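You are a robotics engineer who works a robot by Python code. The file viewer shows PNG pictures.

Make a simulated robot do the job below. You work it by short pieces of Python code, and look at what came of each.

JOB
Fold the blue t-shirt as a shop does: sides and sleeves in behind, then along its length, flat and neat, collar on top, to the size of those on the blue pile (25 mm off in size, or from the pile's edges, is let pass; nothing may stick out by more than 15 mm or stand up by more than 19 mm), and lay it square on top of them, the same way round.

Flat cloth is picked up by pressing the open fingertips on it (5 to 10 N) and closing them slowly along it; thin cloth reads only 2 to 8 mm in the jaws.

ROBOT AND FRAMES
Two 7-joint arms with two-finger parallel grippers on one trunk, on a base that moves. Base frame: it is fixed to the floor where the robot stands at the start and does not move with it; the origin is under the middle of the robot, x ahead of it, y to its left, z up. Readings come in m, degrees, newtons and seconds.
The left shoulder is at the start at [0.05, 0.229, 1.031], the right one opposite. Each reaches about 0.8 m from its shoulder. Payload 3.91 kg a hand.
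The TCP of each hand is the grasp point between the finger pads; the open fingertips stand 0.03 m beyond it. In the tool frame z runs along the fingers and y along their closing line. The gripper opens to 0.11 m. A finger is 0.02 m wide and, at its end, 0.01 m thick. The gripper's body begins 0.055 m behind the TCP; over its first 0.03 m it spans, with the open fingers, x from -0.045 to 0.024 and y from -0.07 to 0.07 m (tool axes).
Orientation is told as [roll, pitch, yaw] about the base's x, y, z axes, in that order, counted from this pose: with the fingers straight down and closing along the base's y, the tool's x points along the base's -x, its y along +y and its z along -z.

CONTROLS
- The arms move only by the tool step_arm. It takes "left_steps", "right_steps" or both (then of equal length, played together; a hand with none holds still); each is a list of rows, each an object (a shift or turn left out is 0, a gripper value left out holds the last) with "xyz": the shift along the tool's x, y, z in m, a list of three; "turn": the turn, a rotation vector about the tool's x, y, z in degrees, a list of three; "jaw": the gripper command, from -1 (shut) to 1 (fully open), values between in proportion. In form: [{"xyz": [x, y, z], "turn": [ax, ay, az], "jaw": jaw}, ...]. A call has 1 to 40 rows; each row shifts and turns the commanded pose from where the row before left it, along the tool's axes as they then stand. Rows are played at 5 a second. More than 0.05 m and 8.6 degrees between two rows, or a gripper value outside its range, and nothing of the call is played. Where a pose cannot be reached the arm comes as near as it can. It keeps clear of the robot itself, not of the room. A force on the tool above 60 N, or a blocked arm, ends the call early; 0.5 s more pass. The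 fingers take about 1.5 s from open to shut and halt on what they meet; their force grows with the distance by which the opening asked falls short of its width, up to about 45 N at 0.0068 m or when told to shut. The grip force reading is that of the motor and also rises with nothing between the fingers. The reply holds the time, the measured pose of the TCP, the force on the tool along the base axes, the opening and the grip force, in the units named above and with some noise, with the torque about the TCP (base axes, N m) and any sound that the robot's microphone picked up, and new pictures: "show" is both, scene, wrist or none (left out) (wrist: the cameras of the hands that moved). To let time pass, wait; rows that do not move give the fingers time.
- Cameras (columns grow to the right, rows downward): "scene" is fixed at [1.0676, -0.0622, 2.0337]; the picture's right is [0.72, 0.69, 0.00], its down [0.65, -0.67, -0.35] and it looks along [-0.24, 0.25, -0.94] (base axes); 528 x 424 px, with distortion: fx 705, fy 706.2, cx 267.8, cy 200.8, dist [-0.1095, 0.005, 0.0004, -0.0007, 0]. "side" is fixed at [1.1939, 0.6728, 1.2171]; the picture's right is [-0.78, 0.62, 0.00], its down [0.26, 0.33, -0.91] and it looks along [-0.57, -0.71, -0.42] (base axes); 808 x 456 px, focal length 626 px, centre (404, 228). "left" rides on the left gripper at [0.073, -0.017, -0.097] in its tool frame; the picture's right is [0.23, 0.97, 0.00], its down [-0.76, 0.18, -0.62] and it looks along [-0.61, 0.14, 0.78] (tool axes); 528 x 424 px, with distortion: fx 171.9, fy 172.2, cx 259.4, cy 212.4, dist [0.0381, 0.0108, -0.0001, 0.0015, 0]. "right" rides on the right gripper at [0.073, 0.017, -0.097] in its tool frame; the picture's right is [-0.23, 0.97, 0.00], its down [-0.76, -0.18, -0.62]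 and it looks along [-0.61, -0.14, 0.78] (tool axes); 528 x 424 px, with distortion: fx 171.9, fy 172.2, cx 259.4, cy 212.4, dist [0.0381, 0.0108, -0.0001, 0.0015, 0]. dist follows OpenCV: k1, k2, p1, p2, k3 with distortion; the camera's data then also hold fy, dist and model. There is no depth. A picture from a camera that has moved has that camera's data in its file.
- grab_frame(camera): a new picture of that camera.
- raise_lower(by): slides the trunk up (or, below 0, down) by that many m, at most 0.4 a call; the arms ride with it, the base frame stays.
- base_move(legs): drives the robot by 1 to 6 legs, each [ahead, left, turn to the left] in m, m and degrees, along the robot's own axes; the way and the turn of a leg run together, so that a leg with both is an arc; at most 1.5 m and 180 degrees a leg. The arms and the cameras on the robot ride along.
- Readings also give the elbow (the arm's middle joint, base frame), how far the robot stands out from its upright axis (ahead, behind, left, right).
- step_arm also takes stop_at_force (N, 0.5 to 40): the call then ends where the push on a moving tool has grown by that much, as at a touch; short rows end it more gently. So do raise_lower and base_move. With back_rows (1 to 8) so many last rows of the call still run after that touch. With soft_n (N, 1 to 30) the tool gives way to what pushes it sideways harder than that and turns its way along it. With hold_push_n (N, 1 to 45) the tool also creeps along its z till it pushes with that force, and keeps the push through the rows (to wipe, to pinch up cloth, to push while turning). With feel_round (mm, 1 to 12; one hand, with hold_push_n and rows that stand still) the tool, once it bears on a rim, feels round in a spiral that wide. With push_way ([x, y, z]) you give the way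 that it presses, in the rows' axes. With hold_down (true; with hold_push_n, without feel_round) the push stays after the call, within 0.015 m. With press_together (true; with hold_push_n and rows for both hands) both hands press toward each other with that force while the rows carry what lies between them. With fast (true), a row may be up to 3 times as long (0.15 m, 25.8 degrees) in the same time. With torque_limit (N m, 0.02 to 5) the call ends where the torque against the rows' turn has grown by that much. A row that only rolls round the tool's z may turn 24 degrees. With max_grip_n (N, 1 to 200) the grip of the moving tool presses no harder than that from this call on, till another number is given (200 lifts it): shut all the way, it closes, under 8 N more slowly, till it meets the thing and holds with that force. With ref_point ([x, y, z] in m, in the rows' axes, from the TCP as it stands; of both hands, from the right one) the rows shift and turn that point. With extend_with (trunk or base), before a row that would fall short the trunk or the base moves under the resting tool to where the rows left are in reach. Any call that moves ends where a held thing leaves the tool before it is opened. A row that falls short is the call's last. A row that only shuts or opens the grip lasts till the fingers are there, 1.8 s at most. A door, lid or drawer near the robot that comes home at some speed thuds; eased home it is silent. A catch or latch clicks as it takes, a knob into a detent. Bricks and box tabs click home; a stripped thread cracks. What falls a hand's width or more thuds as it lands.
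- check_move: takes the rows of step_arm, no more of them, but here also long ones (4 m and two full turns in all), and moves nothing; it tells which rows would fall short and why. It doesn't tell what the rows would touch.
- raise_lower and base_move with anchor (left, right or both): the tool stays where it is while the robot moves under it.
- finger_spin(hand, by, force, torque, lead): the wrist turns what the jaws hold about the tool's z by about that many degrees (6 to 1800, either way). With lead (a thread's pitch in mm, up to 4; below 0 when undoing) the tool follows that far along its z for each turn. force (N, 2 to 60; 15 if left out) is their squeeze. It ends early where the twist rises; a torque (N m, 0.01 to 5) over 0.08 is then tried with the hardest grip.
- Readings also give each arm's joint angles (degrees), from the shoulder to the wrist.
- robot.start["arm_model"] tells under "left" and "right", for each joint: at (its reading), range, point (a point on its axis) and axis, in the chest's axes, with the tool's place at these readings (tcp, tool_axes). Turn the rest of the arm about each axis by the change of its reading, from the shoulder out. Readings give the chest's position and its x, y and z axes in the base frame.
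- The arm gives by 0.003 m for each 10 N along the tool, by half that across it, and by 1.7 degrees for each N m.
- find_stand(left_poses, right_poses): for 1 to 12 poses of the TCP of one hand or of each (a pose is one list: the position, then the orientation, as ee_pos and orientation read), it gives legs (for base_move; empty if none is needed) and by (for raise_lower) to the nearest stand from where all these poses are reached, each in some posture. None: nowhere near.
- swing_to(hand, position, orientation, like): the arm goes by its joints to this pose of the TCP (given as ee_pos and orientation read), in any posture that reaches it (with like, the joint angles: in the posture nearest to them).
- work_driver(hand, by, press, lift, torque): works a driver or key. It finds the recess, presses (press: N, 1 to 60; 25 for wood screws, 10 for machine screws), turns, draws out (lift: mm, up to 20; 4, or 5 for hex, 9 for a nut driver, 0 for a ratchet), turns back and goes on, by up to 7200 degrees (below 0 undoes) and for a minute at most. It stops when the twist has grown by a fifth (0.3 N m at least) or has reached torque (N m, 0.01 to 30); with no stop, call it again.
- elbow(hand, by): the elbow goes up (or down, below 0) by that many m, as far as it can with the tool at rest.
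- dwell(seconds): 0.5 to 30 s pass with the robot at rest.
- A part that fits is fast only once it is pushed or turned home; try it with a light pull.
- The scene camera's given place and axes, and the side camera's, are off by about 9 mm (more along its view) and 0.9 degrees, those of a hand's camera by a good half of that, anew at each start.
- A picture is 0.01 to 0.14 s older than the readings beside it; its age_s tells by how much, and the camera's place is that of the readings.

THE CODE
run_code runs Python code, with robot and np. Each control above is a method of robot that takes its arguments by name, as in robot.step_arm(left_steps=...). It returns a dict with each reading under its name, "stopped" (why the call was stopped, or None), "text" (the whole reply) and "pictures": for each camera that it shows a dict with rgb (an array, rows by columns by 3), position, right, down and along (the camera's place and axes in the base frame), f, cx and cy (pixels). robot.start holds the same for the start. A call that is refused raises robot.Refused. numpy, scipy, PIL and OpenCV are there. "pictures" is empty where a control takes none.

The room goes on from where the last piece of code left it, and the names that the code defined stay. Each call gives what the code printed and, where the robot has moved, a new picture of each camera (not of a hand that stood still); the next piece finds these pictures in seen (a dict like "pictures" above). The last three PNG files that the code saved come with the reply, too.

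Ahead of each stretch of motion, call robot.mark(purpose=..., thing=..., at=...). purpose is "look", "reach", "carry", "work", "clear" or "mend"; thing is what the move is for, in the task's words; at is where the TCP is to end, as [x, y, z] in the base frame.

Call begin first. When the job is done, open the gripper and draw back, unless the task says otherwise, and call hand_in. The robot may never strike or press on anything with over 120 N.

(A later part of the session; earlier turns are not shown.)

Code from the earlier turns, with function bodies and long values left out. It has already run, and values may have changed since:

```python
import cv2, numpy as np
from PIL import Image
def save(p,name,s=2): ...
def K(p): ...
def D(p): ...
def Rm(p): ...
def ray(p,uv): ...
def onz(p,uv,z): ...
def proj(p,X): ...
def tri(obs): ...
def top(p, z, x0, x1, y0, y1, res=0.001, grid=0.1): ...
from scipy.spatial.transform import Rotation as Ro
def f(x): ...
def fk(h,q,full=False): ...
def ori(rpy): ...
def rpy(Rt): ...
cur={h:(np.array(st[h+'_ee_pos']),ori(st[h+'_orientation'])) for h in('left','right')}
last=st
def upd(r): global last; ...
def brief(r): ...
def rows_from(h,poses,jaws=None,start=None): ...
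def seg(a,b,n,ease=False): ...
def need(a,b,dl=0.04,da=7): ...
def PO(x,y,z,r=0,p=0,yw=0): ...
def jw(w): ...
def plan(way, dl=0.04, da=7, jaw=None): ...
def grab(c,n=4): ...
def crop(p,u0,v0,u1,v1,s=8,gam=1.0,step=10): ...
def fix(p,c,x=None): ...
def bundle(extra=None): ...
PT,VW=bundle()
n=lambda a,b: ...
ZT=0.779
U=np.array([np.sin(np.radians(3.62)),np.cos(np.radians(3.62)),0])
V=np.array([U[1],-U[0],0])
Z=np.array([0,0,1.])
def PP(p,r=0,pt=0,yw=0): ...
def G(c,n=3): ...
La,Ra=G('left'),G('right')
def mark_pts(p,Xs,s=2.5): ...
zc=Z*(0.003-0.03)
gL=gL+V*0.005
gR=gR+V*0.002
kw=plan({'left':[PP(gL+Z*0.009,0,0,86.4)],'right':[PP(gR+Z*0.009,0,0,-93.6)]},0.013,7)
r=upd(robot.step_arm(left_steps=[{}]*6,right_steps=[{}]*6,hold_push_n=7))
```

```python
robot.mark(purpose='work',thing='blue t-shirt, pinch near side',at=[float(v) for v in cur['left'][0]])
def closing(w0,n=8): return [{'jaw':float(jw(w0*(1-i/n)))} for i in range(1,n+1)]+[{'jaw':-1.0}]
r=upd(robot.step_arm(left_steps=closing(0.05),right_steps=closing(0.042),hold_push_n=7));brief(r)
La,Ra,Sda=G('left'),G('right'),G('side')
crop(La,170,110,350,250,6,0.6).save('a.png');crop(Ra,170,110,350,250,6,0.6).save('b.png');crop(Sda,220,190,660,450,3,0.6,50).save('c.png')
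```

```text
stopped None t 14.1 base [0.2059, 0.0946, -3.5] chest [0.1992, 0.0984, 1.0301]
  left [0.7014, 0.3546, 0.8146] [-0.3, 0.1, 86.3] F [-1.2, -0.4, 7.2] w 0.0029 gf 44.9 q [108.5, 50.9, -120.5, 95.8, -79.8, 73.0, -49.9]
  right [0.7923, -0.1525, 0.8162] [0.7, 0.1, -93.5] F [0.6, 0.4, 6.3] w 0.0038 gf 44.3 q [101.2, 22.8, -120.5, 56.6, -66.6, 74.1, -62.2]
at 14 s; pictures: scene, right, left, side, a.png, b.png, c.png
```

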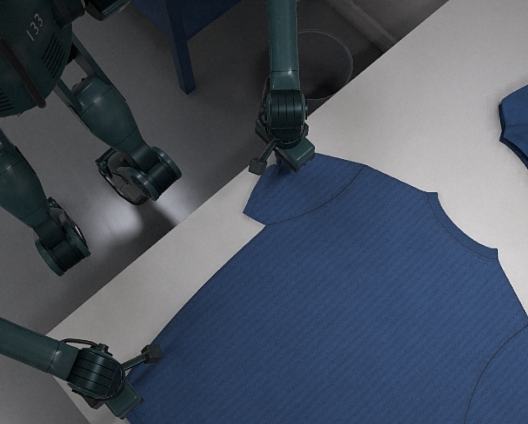

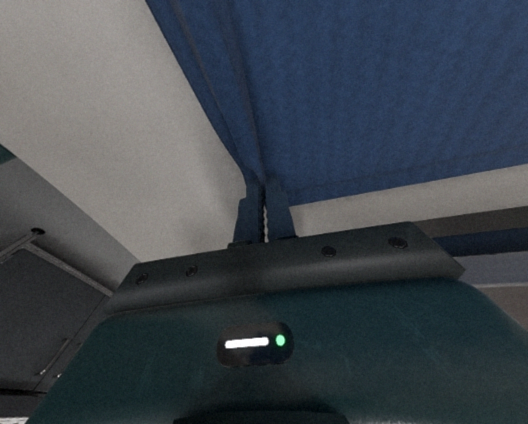

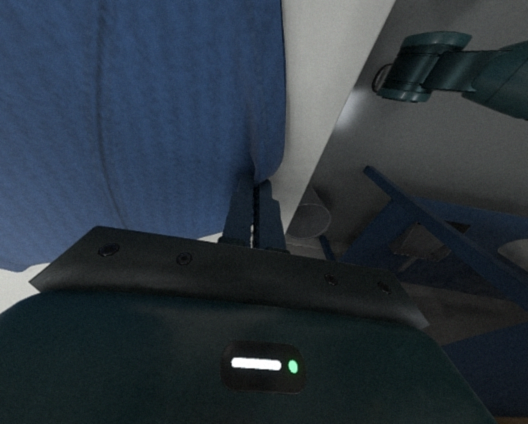

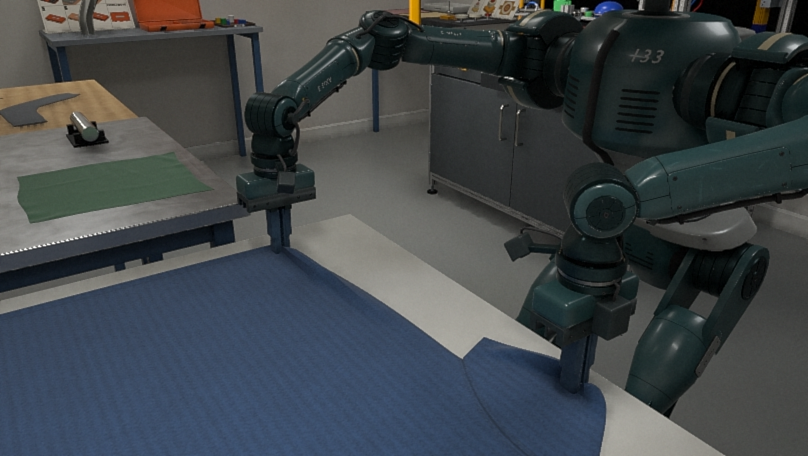

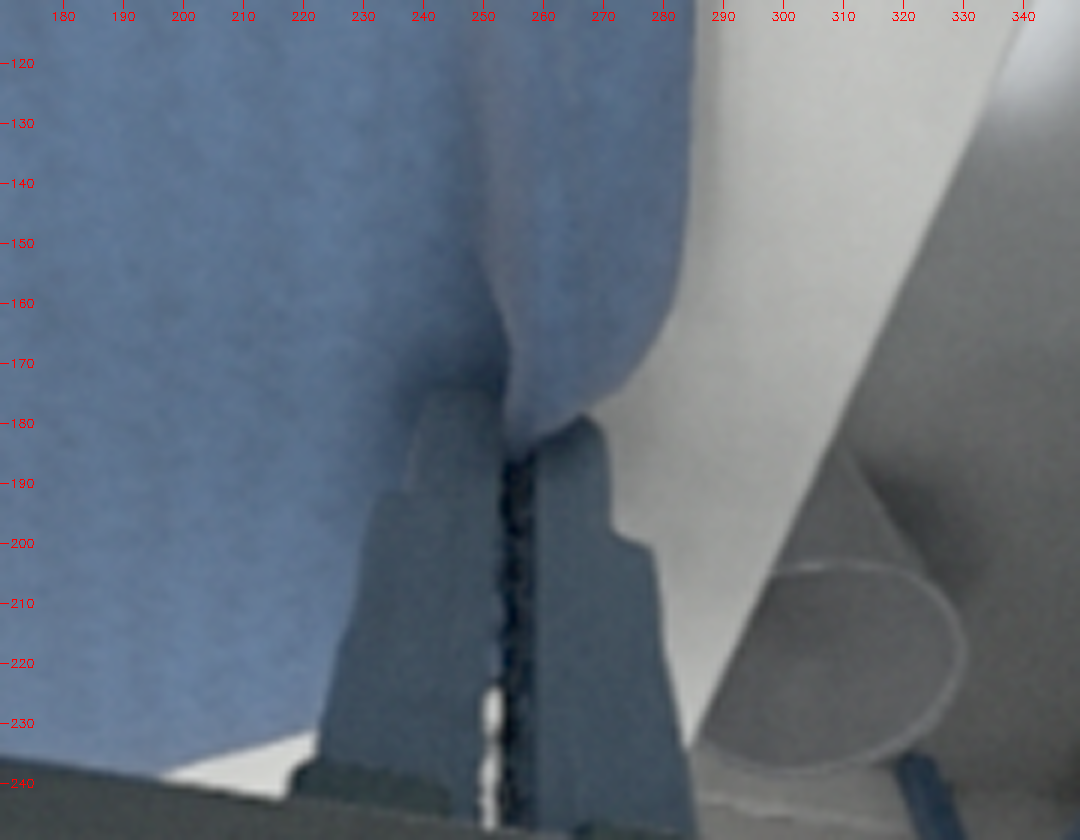

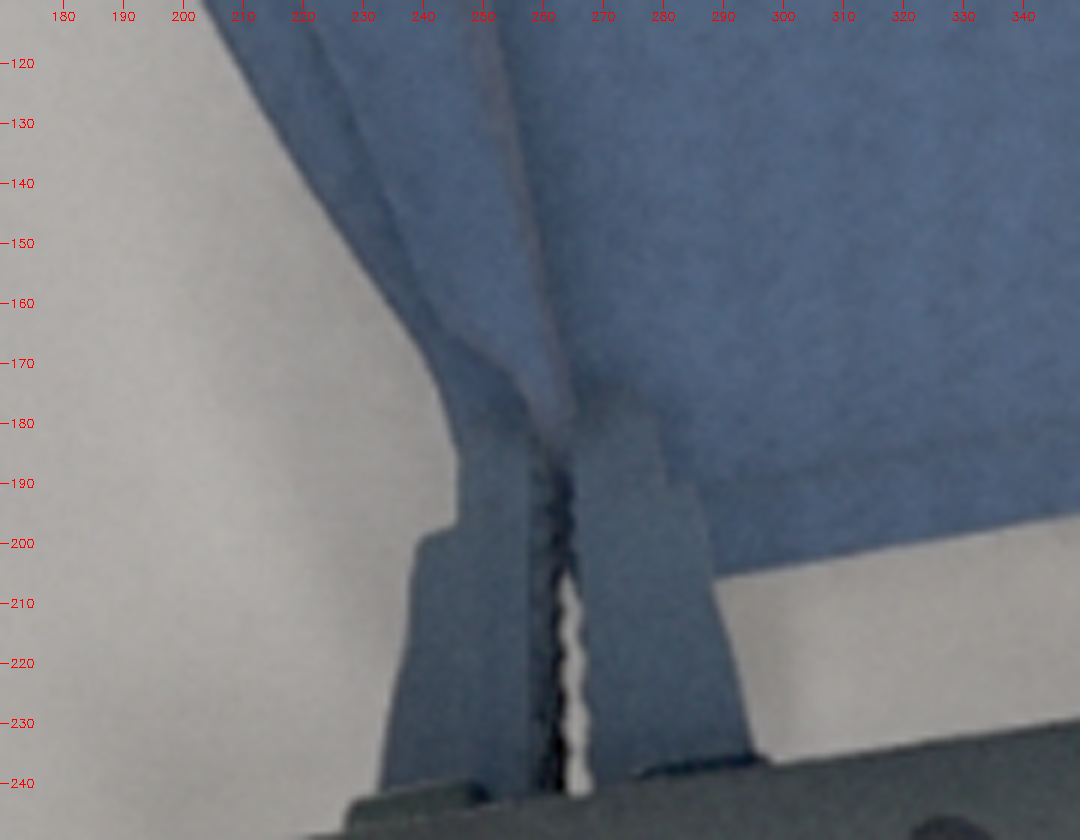

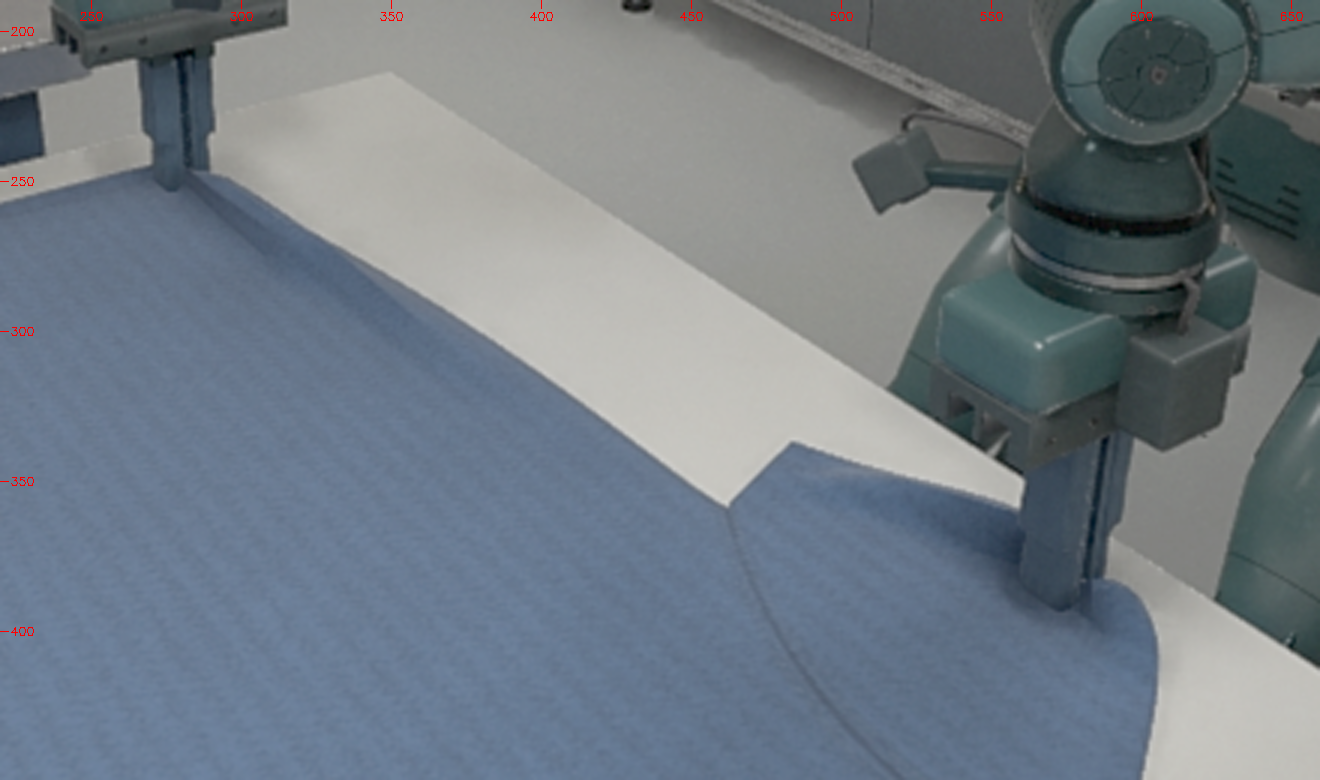

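```python
ZC=0.785
def RU(a): return Ro.from_rotvec(U*np.radians(a)).as_matrix()
def TP(tip,Rt): return (np.array(tip,float)-0.03*Rt[:,2],Rt)
def tip(h): return cur[h][0]+0.03*cur[h][1][:,2]
OL,OR=ori([0,0,86.4]),ori([0,0,-93.6])
tL0,tR0=tip('left'),tip('right')
Sa=G('scene');print(onz(Sa,(437.5,191.5),0.7825),onz(Sa,(497.5,249),0.7825))
psL=[TP(tL0+Z*0.008,OL)];psR=[TP(tR0+Z*0.008,OR)]
N=12
for i in range(1,N+1):
    t=i/N;s=0.4*t+0.6*(3*t*t-2*t**3)
    psL.append(TP(tL0-V*0.203*s+Z*(0.008+0.012*t),RU(14*s)@OL));psR.append(TP(tR0-V*0.207*s+Z*(0.008+0.012*t),OR))
kw=dict(left_steps=rows_from('left',psL),right_steps=rows_from('right',psR))
c=robot.check_move(**kw)['text'];print(c)
if 'every row' in c:
    robot.mark(purpose='work',thing='blue t-shirt, draw it nearer',at=[float(v) for v in psL[-1][0]])
    r=upd(robot.step_arm(**kw));brief(r)
    Sa=G('scene');Sda=G('side')
    Image.fromarray(top(Sa,0.783,0.4,1.35,-0.3,0.7,0.001)).save('a.png');Image.fromarray(top(Sda,0.783,0.4,1.35,-0.3,0.7,0.001)).save('b.png')
```

```text
[0.95493306 0.51607697 0.7825    ] [1.11028354 0.50483012 0.7825    ]
every row is in reach
stopped None t 17.1 base [0.2059, 0.0947, -3.5] chest [0.2002, 0.0985, 1.031]
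  left [0.5058, 0.3678, 0.8301] [14.2, -0.1, 86.4] F [0.4, -0.3, -0.2] w 0.0029 gf 44.8 q [116.8, 72.6, -123.3, 130.6, -77.4, 87.4, -35.6]
  right [0.5861, -0.1399, 0.8343] [-0.7, -0.4, -93.5] F [0.1, 0.6, -0.3] w 0.0038 gf 45.0 q [116.8, 49.1, -123.8, 117.0, -79.5, 71.8, -29.1]
at 17 s; pictures: scene, right, left, side, a.png, b.png
```

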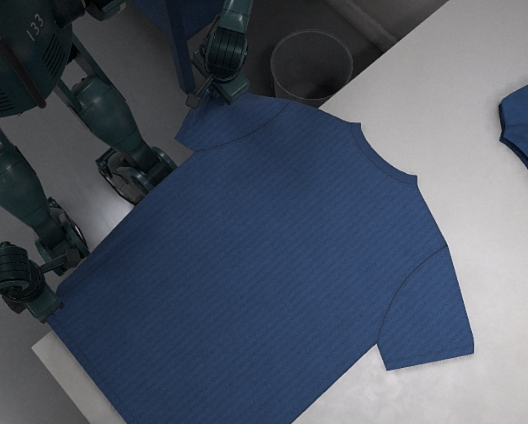

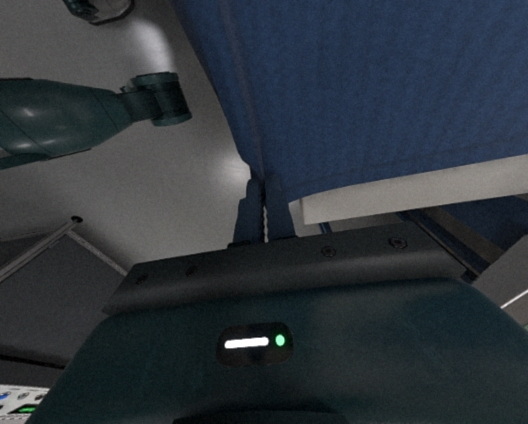

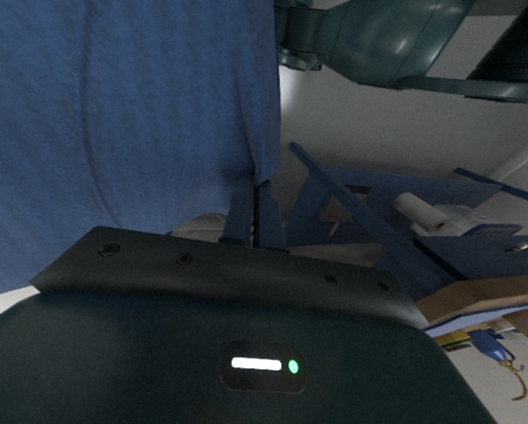

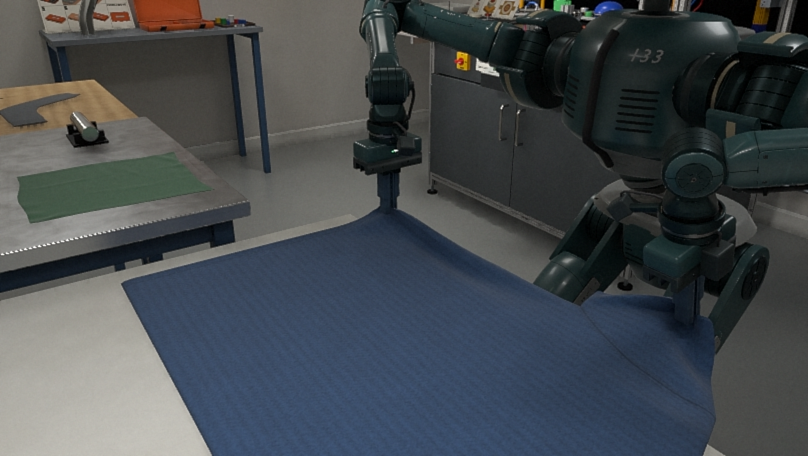

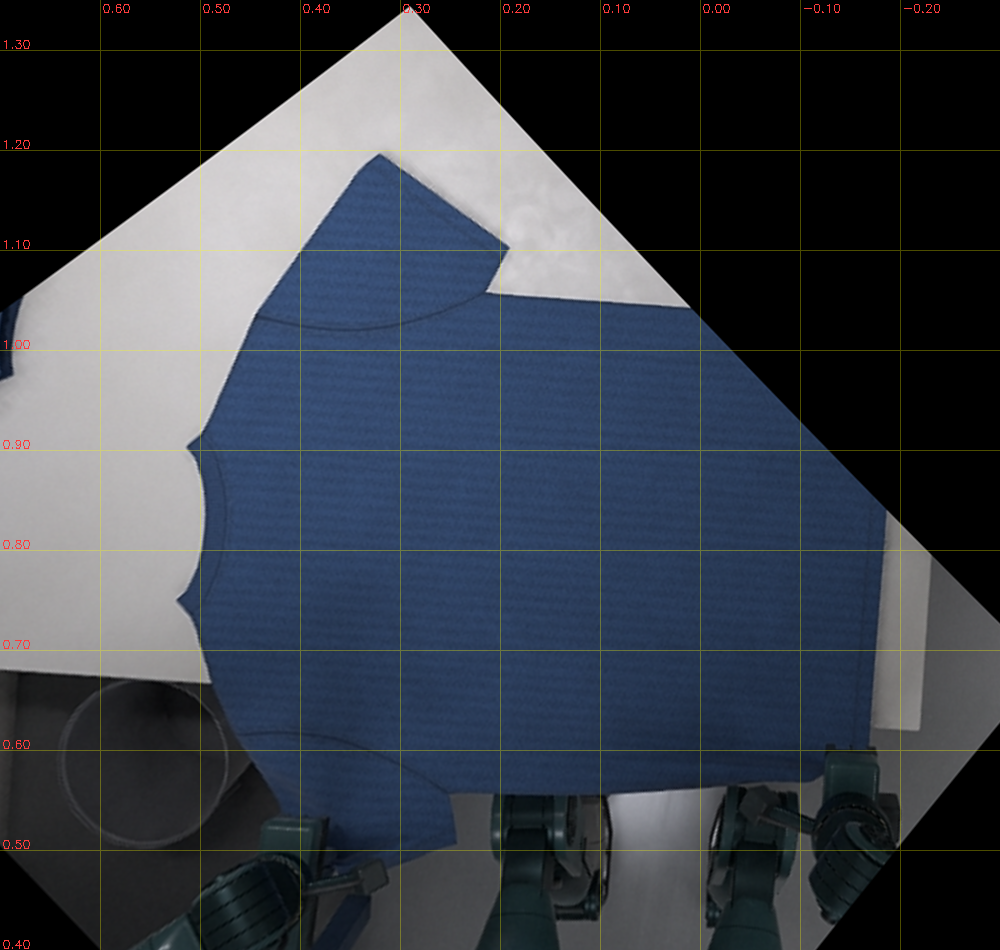

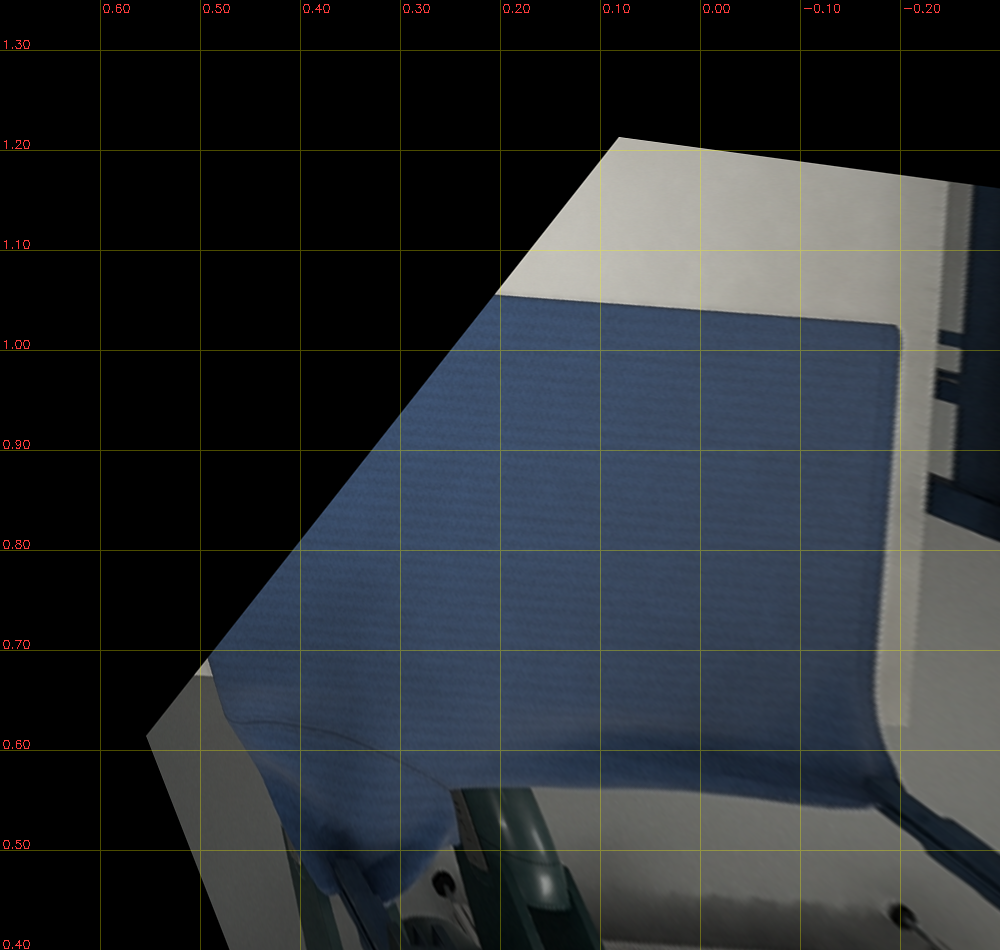

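```python
def refine(p,uv,z):
    return onz(p,uv,z)
cA,cB=onz(Sa,(360.5,122),0.7825),onz(Sa,(417,175.7),0.7825);pitF=onz(Sa,(377,343.5),0.7825);tipF=onz(Sa,(474,353),0.7825);hemF=onz(Sda,(121,283),0.7825)
print(cA,cB,pitF,tipF,hemF)
a=np.radians(4.0);U=np.array([np.sin(a),np.cos(a),0]);V=np.array([U[1],-U[0],0])
C0=(cA+cB)/2;C0[2]=0
def uv_(p): return np.array([(p-C0)@U,(p-C0)@V,p[2]]).round(4)
def W_(u,v,z): return C0+U*u+V*v+Z*z
for n_,p in dict(pitF=pitF,tipF=tipF,hemF=hemF,L=tip('left'),R=tip('right')).items(): print(n_,uv_(p))
uL,vL,zL=uv_(tip('left'));uR,vR,zR=uv_(tip('right'))
vc=-0.1425;zc0=0.790
def arc(u,rho,phi,sg=1,vc_=None,flat=0.08):
    ph=np.radians(phi);rr=rho*(1-flat*np.sin(2*ph)**2)
    return W_(u,(vc if vc_ is None else vc_)-sg*rr*np.cos(ph),zc0+rr*np.sin(ph))
rhoL,rhoR=0.173,0.056
psL=[];psR=[]
for phi in np.linspace(14,108,12):
    t=(phi-14)/94
    psL.append(TP(arc(uL,rhoL,phi),RU(14+11*t)@OL));psR.append(TP(arc(uR,rhoR,phi+8*(1-t)),RU(25*t)@OR))
print(uv_(psL[0][0]+0.03*psL[0][1][:,2]),uv_(psR[0][0]+0.03*psR[0][1][:,2]))
kw=dict(left_steps=rows_from('left',psL),right_steps=rows_from('right',psR))
c=robot.check_move(**kw)['text'];print(c)
if 'every row' in c:
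    robot.mark(purpose='work',thing='blue t-shirt, fold near side',at=[float(v) for v in psL[-1][0]])
    r=upd(robot.step_arm(**kw));brief(r)
```

```text
[0.74985909 0.52542125 0.7825    ] [0.90528444 0.51397676 0.7825    ] [1.06007645 0.21561697 0.7825    ] [1.19794086 0.32184441 0.7825    ] [ 1.0245729 -0.196613   0.7825   ]
pitF [-0.2871  0.2532  0.7825]
tipF [-0.1715  0.3833  0.7825]
hemF [-0.7008  0.2465  0.7825]
L [-0.174  -0.3178  0.801 ]
R [-0.675  -0.1952  0.8043]
[-0.174  -0.3074  0.8311] [-0.675  -0.1924  0.8102]
every row is in reach
stopped None t 20.3 base [0.2059, 0.0946, -3.5] chest [0.2001, 0.0985, 1.0309]
  left [0.7379, 0.3516, 0.9772] [25.1, 0.0, 86.3] F [-0.4, 0.0, -0.2] w 0.0029 gf 45.3 q [113.1, 28.9, -116.2, 51.5, -56.9, 115.4, -69.8]
  right [0.6678, -0.1456, 0.8693] [-24.7, 0.6, -93.6] F [-0.4, 0.4, -0.2] w 0.0036 gf 44.7 q [107.2, 31.4, -117.8, 73.8, -55.3, 96.7, -54.5]
at 20 s; pictures: scene, right, left, side
```

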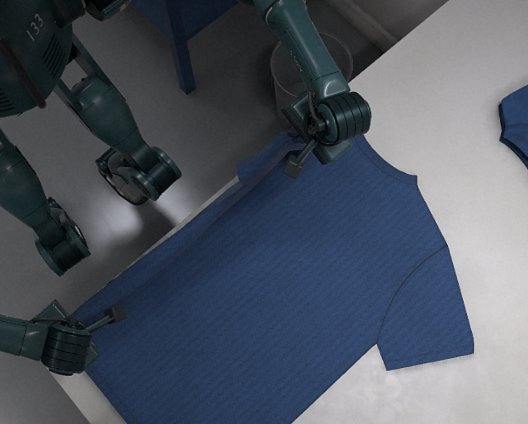

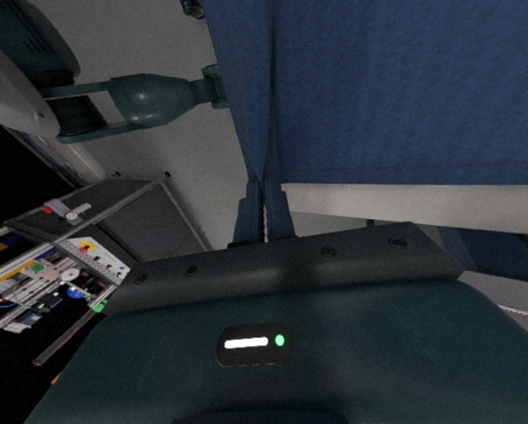

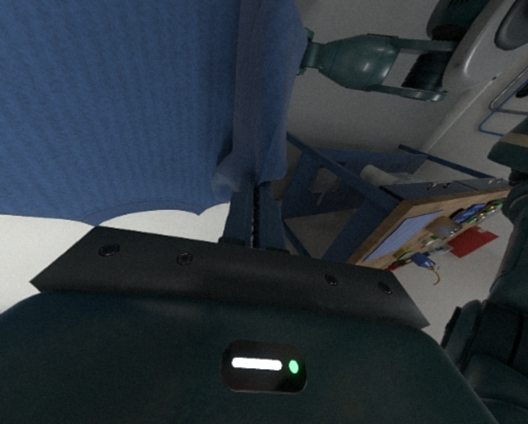

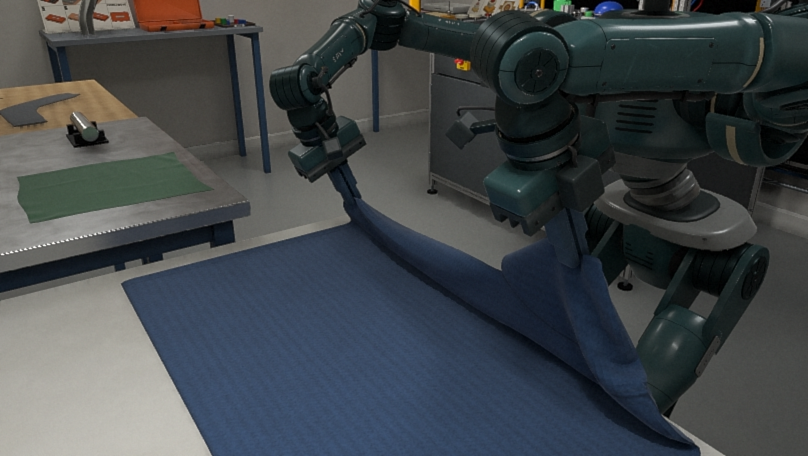

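```python
def basepose():
    c=last['chest position'];ax=np.array(last['chest axes']);return np.array([c[0],c[1],np.degrees(np.arctan2(ax[0][1],ax[0][0]))])
def leg_to(x,y,h,frm=None):
    b=basepose() if frm is None else np.array(frm,float);t=h-b[2];d=np.array([x,y])-b[:2];m=np.radians(b[2]+t/2)
    k=1/np.sinc(np.radians(t)/2/np.pi)
    return [float(k*(d[0]*np.cos(m)+d[1]*np.sin(m))),float(k*(-d[0]*np.sin(m)+d[1]*np.cos(m))),float(t)]
print(basepose(),last['chest axes'])
lg=leg_to(0.478,0.085,-11);print(lg)
robot.mark(purpose='work',thing='blue t-shirt, fold near side',at=[float(v) for v in cur['left'][0]])
r=upd(robot.base_move(legs=[lg],anchor='both'));print(r['text'])
```

```text
[ 0.2001      0.0985     -3.58920132] [[0.998, -0.0626, 0.0002], [0.0626, 0.998, -0.0001], [-0.0002, 0.0001, 1.0]]
[0.27755833816141184, 0.021909811392435176, -7.410798682855775]
time: 26.3
left_ee_pos: [0.7315, 0.3516, 0.9775]
left_orientation: [24.9, 0.0, 86.4]
left_wrist_force: [0.0, 0.0, -0.1]
left_moment: [-0.01, -0.06, 0.03]
left_grip_width: 0.0029
left_finger_force: 44.9
left_joint angles: [152.8, 82.8, -127.3, 133.5, -44.2, 115.2, -23.9]
left_elbow: [0.6591, 0.5939, 1.0729]
right_ee_pos: [0.6624, -0.1459, 0.869]
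right_orientation: [-24.8, 0.3, -93.5]
right_wrist_force: [0.1, 0.4, 0.2]
right_moment: [-0.01, -0.07, 0.0]
right_grip_width: 0.0036
right_finger_force: 44.6
right_joint angles: [121.0, 50.9, -120.9, 136.3, -56.8, 81.4, -24.3]
right_elbow: [0.6151, -0.4099, 1.129]
trunk travel left (down, up): [-0.25, 0.253]
robot x, y, heading: [0.4739, 0.0823, -11.0]
stands out: [0.36, 0.3, 0.6, 0.53]
chest position: [0.4723, 0.0853, 1.03]
chest axes: [[0.9817, -0.1905, 0.0002], [0.1905, 0.9817, -0.0001], [-0.0002, 0.0001, 1.0]]
at 26 s; pictures: scene, right, left, side
```

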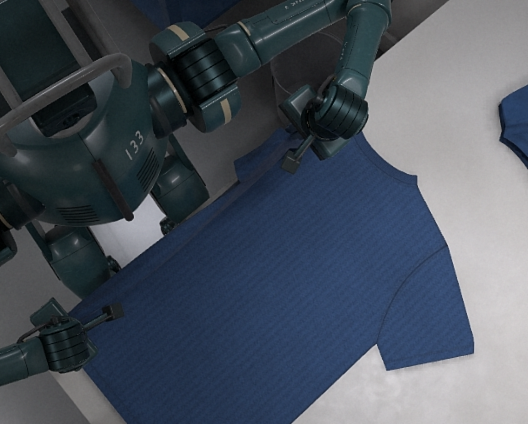

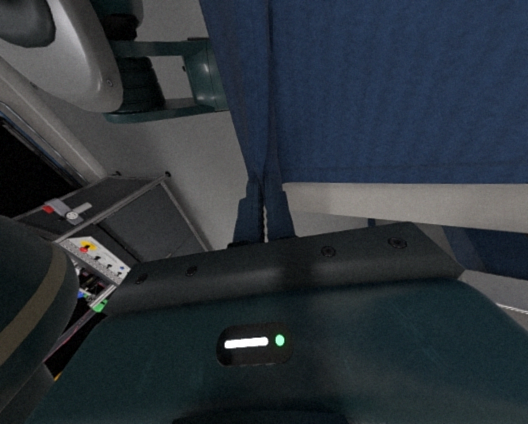

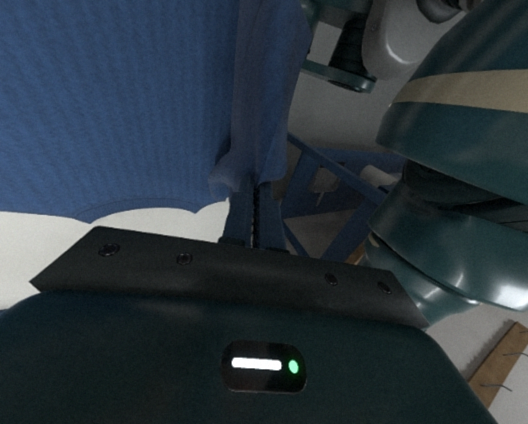

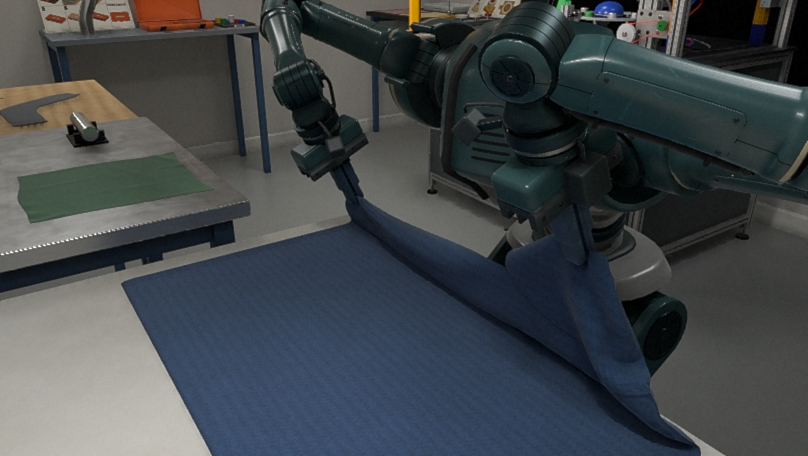

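```python
psL=[];psR=[]
for phi in np.linspace(116,174,9):
    t=(phi-108)/66
    psL.append(TP(arc(uL,rhoL,phi,flat=0.05),RU(25+22*t)@OL));psR.append(TP(arc(uR,rhoR,108+(phi-108)*0.87,flat=0.03),RU(25+20*t)@OR))
print(uv_(psL[-1][0]+0.03*psL[-1][1][:,2]),uv_(psR[-1][0]+0.03*psR[-1][1][:,2]))
kw=dict(left_steps=rows_from('left',psL),right_steps=rows_from('right',psR))
c=robot.check_move(**kw)['text'];print(c)
def tops(z=0.788):
    global Sa,Sda
    Sa=G('scene');Sda=G('side')
    Image.fromarray(top(Sa,z,0.55,1.25,-0.3,0.7,0.0008,0.05)).save('a.png');Image.fromarray(top(Sda,z,0.55,1.25,-0.3,0.7,0.0008,0.05)).save('b.png')
if 'every row' in c:
    robot.mark(purpose='work',thing='blue t-shirt, fold near side',at=[float(v) for v in psL[-1][0]])
    r=upd(robot.step_arm(**kw));brief(r);tops()
```

```text
[-0.174   0.0292  0.808 ] [-0.675  -0.0887  0.804 ]
every row is in reach
stopped None t 29.1 base [0.4739, 0.0823, -11.0] chest [0.4724, 0.0853, 1.0308]
  left [0.8669, 0.3425, 0.8286] [47.0, -0.5, 86.3] F [-0.1, 0.0, 0.3] w 0.0029 gf 45.1 q [108.8, 55.0, -130.1, 93.4, -51.4, 103.3, -53.1]
  right [0.7135, -0.1484, 0.8252] [-44.8, 0.3, -93.7] F [-0.2, 0.3, -0.1] w 0.0036 gf 45.4 q [105.6, 39.1, -122.9, 111.6, -48.4, 90.0, -38.2]
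at 29 s; pictures: scene, right, left, side, a.png, b.png
```

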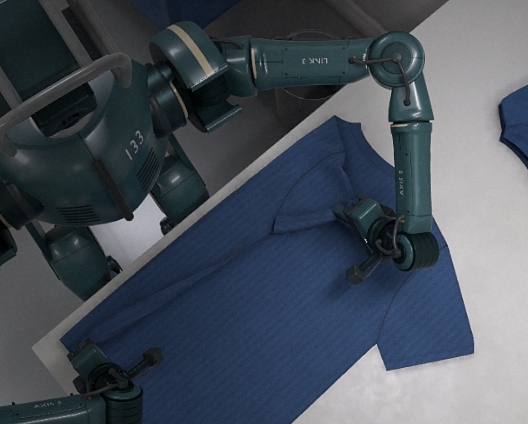

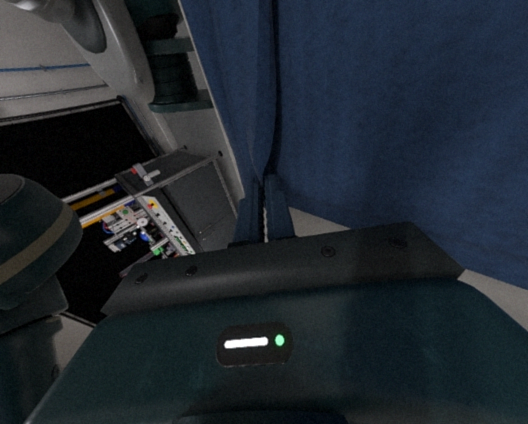

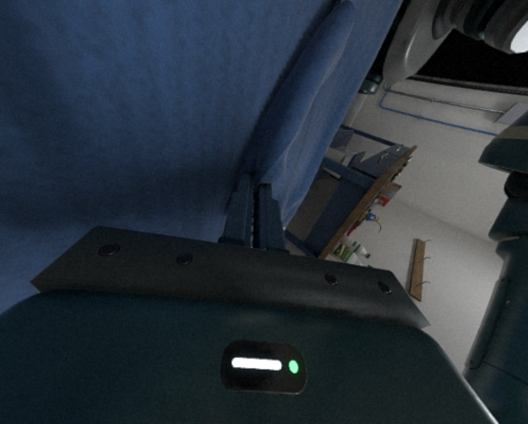

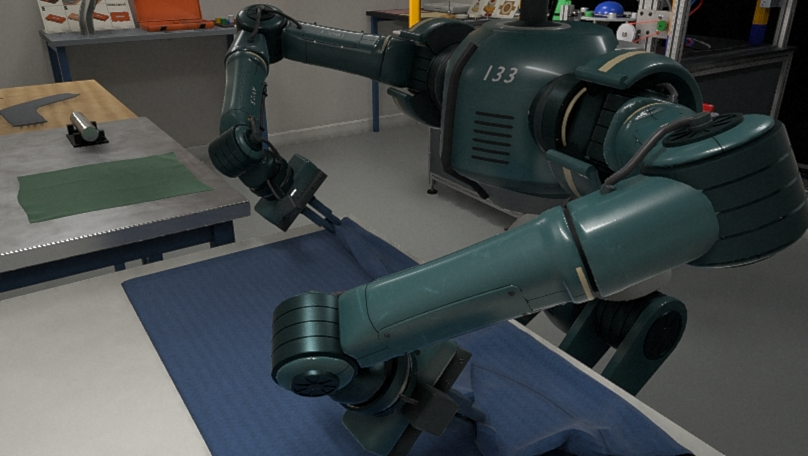

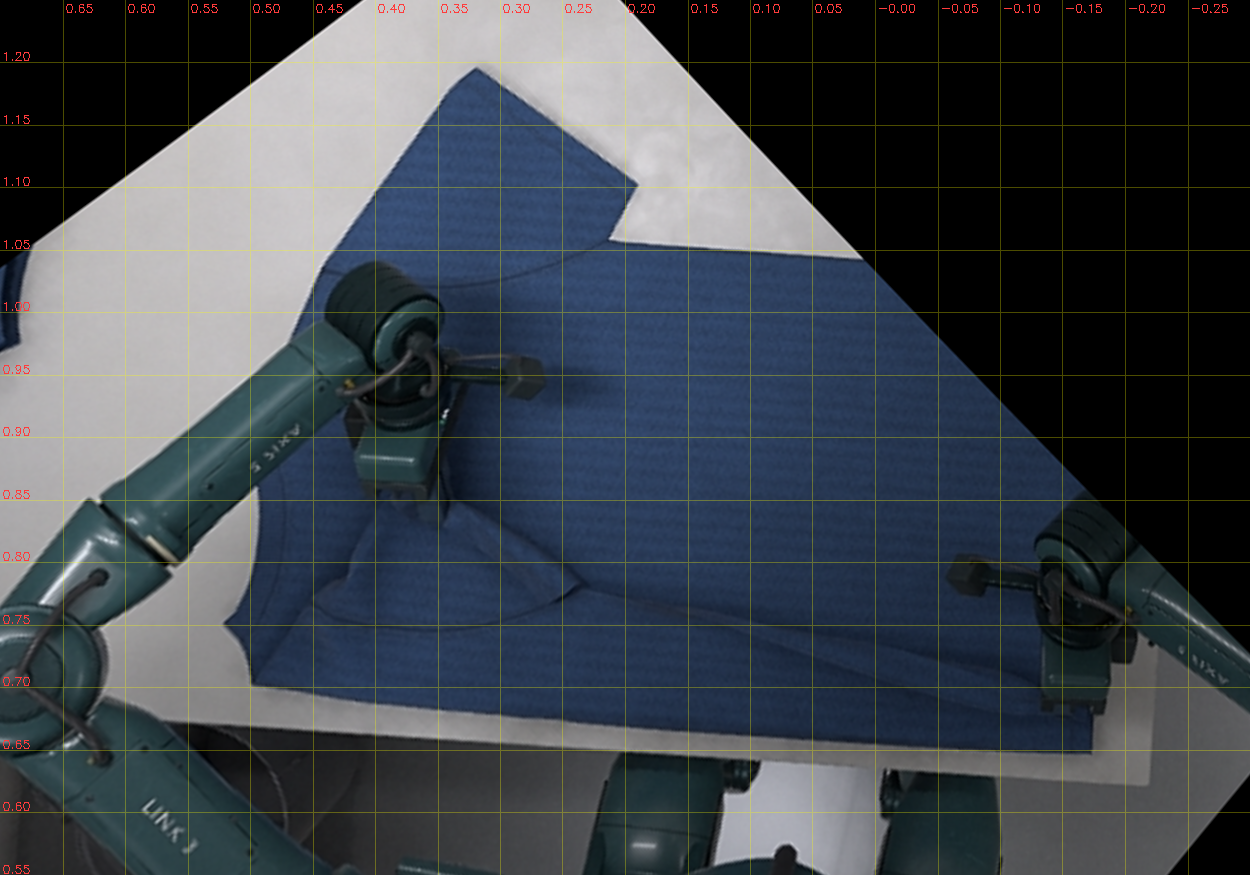

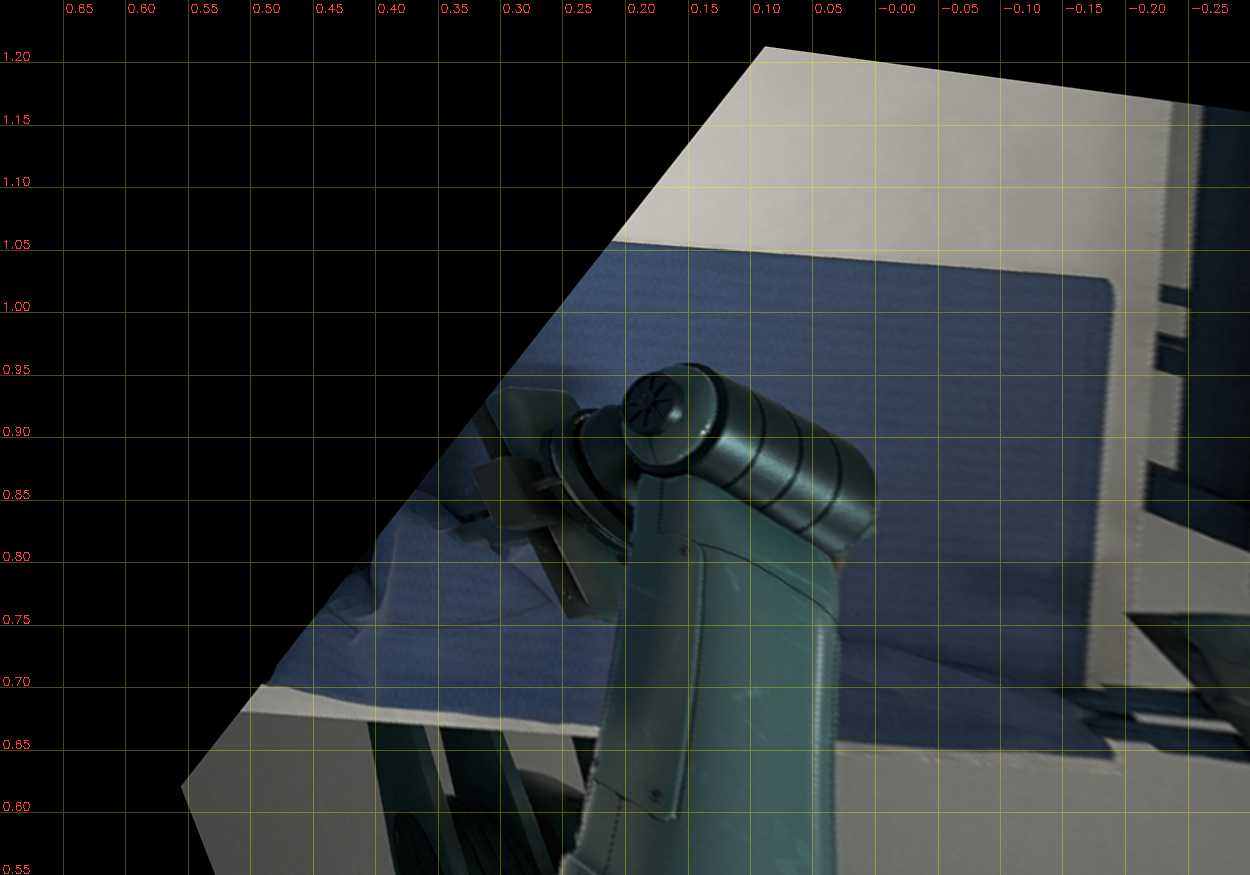

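```python
La,Ra=G('left',4),G('right',4)
crop(La,170,0,390,260,4,0.55,20).save('a.png');crop(Ra,160,0,380,260,4,0.5,20).save('b.png');crop(Sda,290,190,720,456,3,0.55,50).save('c.png')
```

```text
at 30 s; pictures: a.png, b.png, c.png
```

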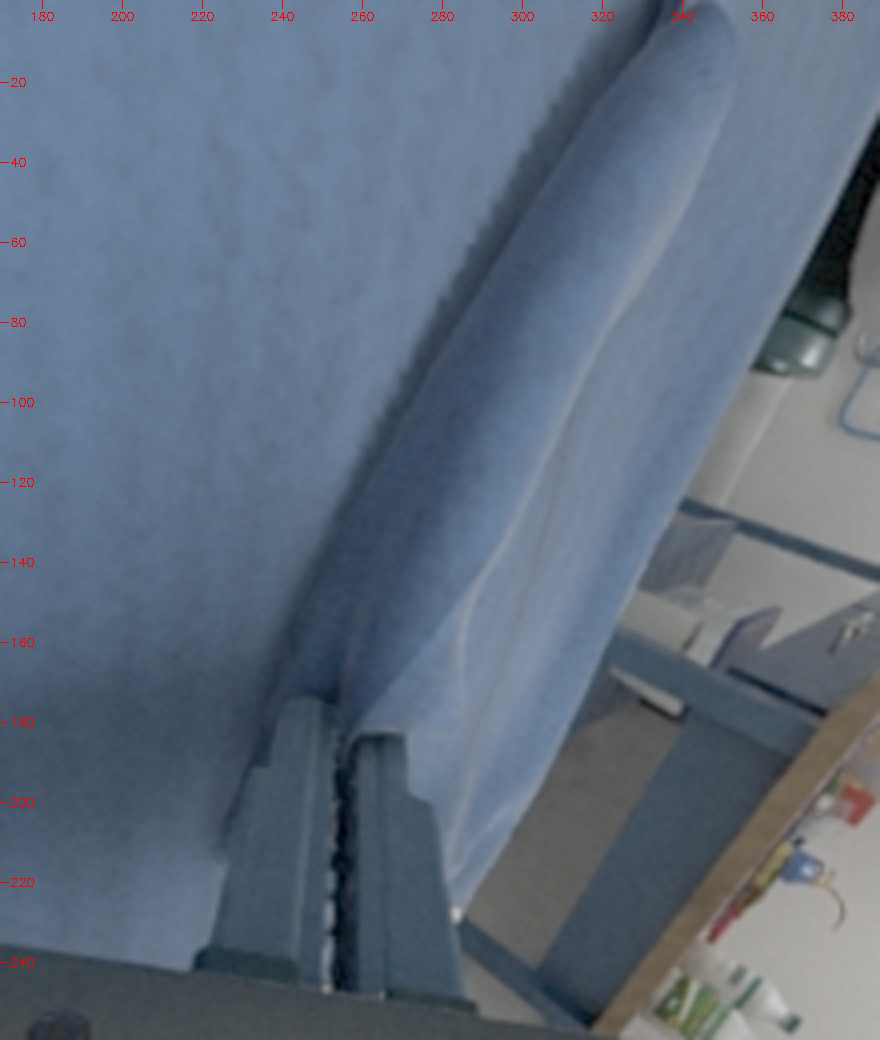

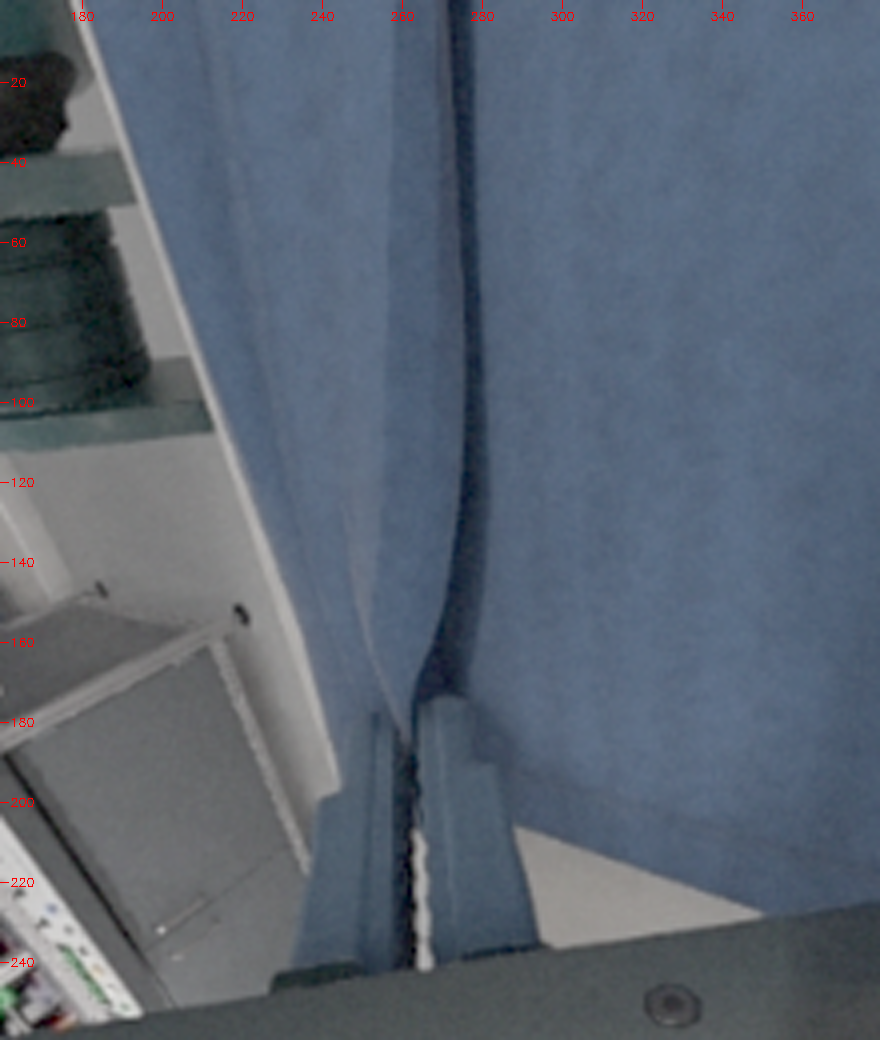

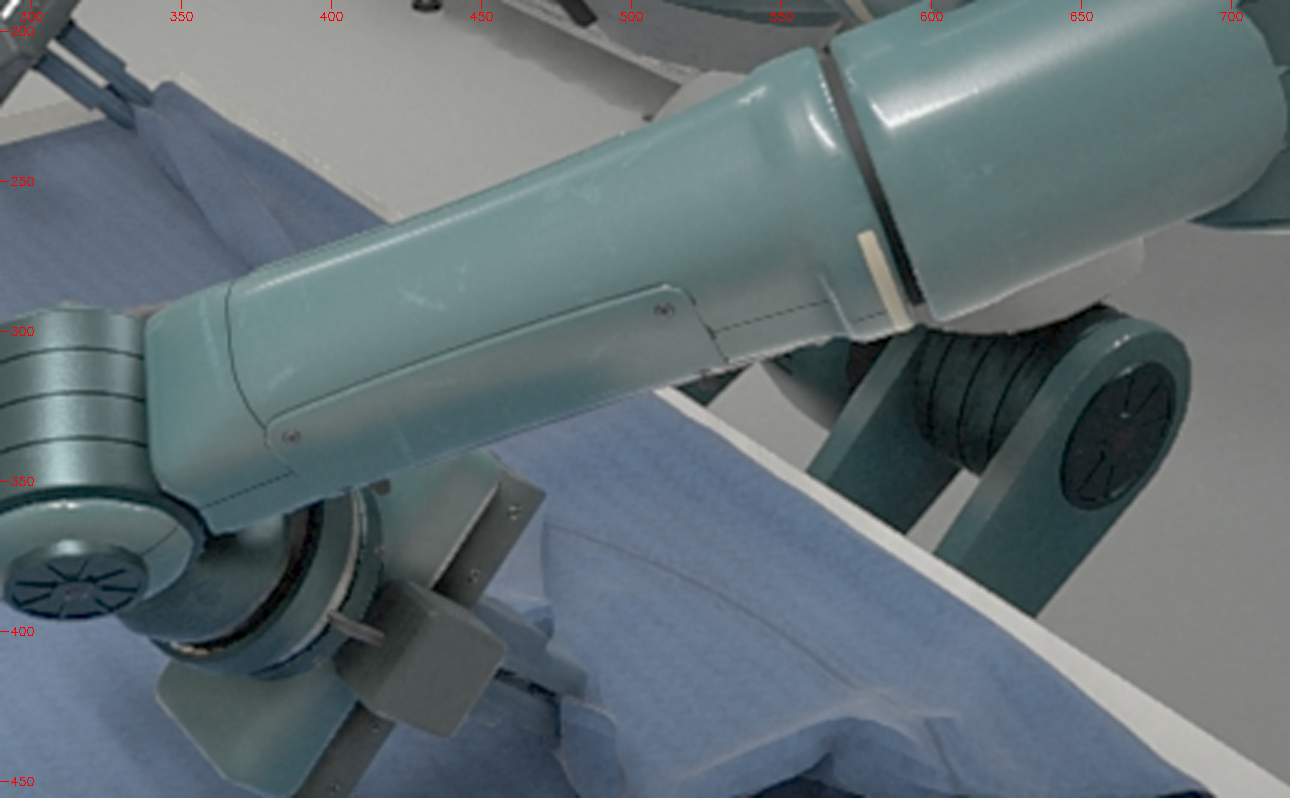

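```python
tl,tr=tip('left'),tip('right');Ql,Qr=cur['left'][1],cur['right'][1]
offs=[(0,0.002),(0,0.004),(0.002,0.006),(0.012,0.007),(0.03,0.008),(0.05,0.012),(0.075,0.025),(0.10,0.045)]
J=[jw(w) for w in (0.012,0.02,0.026,0.026,0.026,0.03,0.035,0.04)]
psL=[TP(tl+V*a+Z*b,RU(-4*max(0,i-4))@Ql) for i,(a,b) in enumerate(offs)];psR=[TP(tr+V*a+Z*b,RU(-4*max(0,i-4))@Qr) for i,(a,b) in enumerate(offs)]
robot.mark(purpose='clear',thing='blue t-shirt, near side',at=[float(v) for v in psL[-1][0]])
r=upd(robot.step_arm(left_steps=rows_from('left',psL,J),right_steps=rows_from('right',psR,J)));brief(r);tops()
```

```text
stopped None t 31.8 base [0.4739, 0.0823, -11.0] chest [0.4727, 0.0854, 1.0308]
  left [0.9617, 0.3357, 0.8774] [35.2, -0.4, 86.1] F [0.0, 0.0, -0.3] w 0.0405 gf 0.0 q [111.7, 46.5, -126.0, 75.6, -53.6, 106.3, -60.8]
  right [0.8081, -0.1559, 0.8741] [-33.0, 0.3, -93.8] F [-0.1, 0.3, -0.3] w 0.0395 gf 0.0 q [111.0, 34.3, -118.2, 97.1, -49.5, 95.1, -43.9]
at 32 s; pictures: scene, right, left, side, a.png, b.png
```

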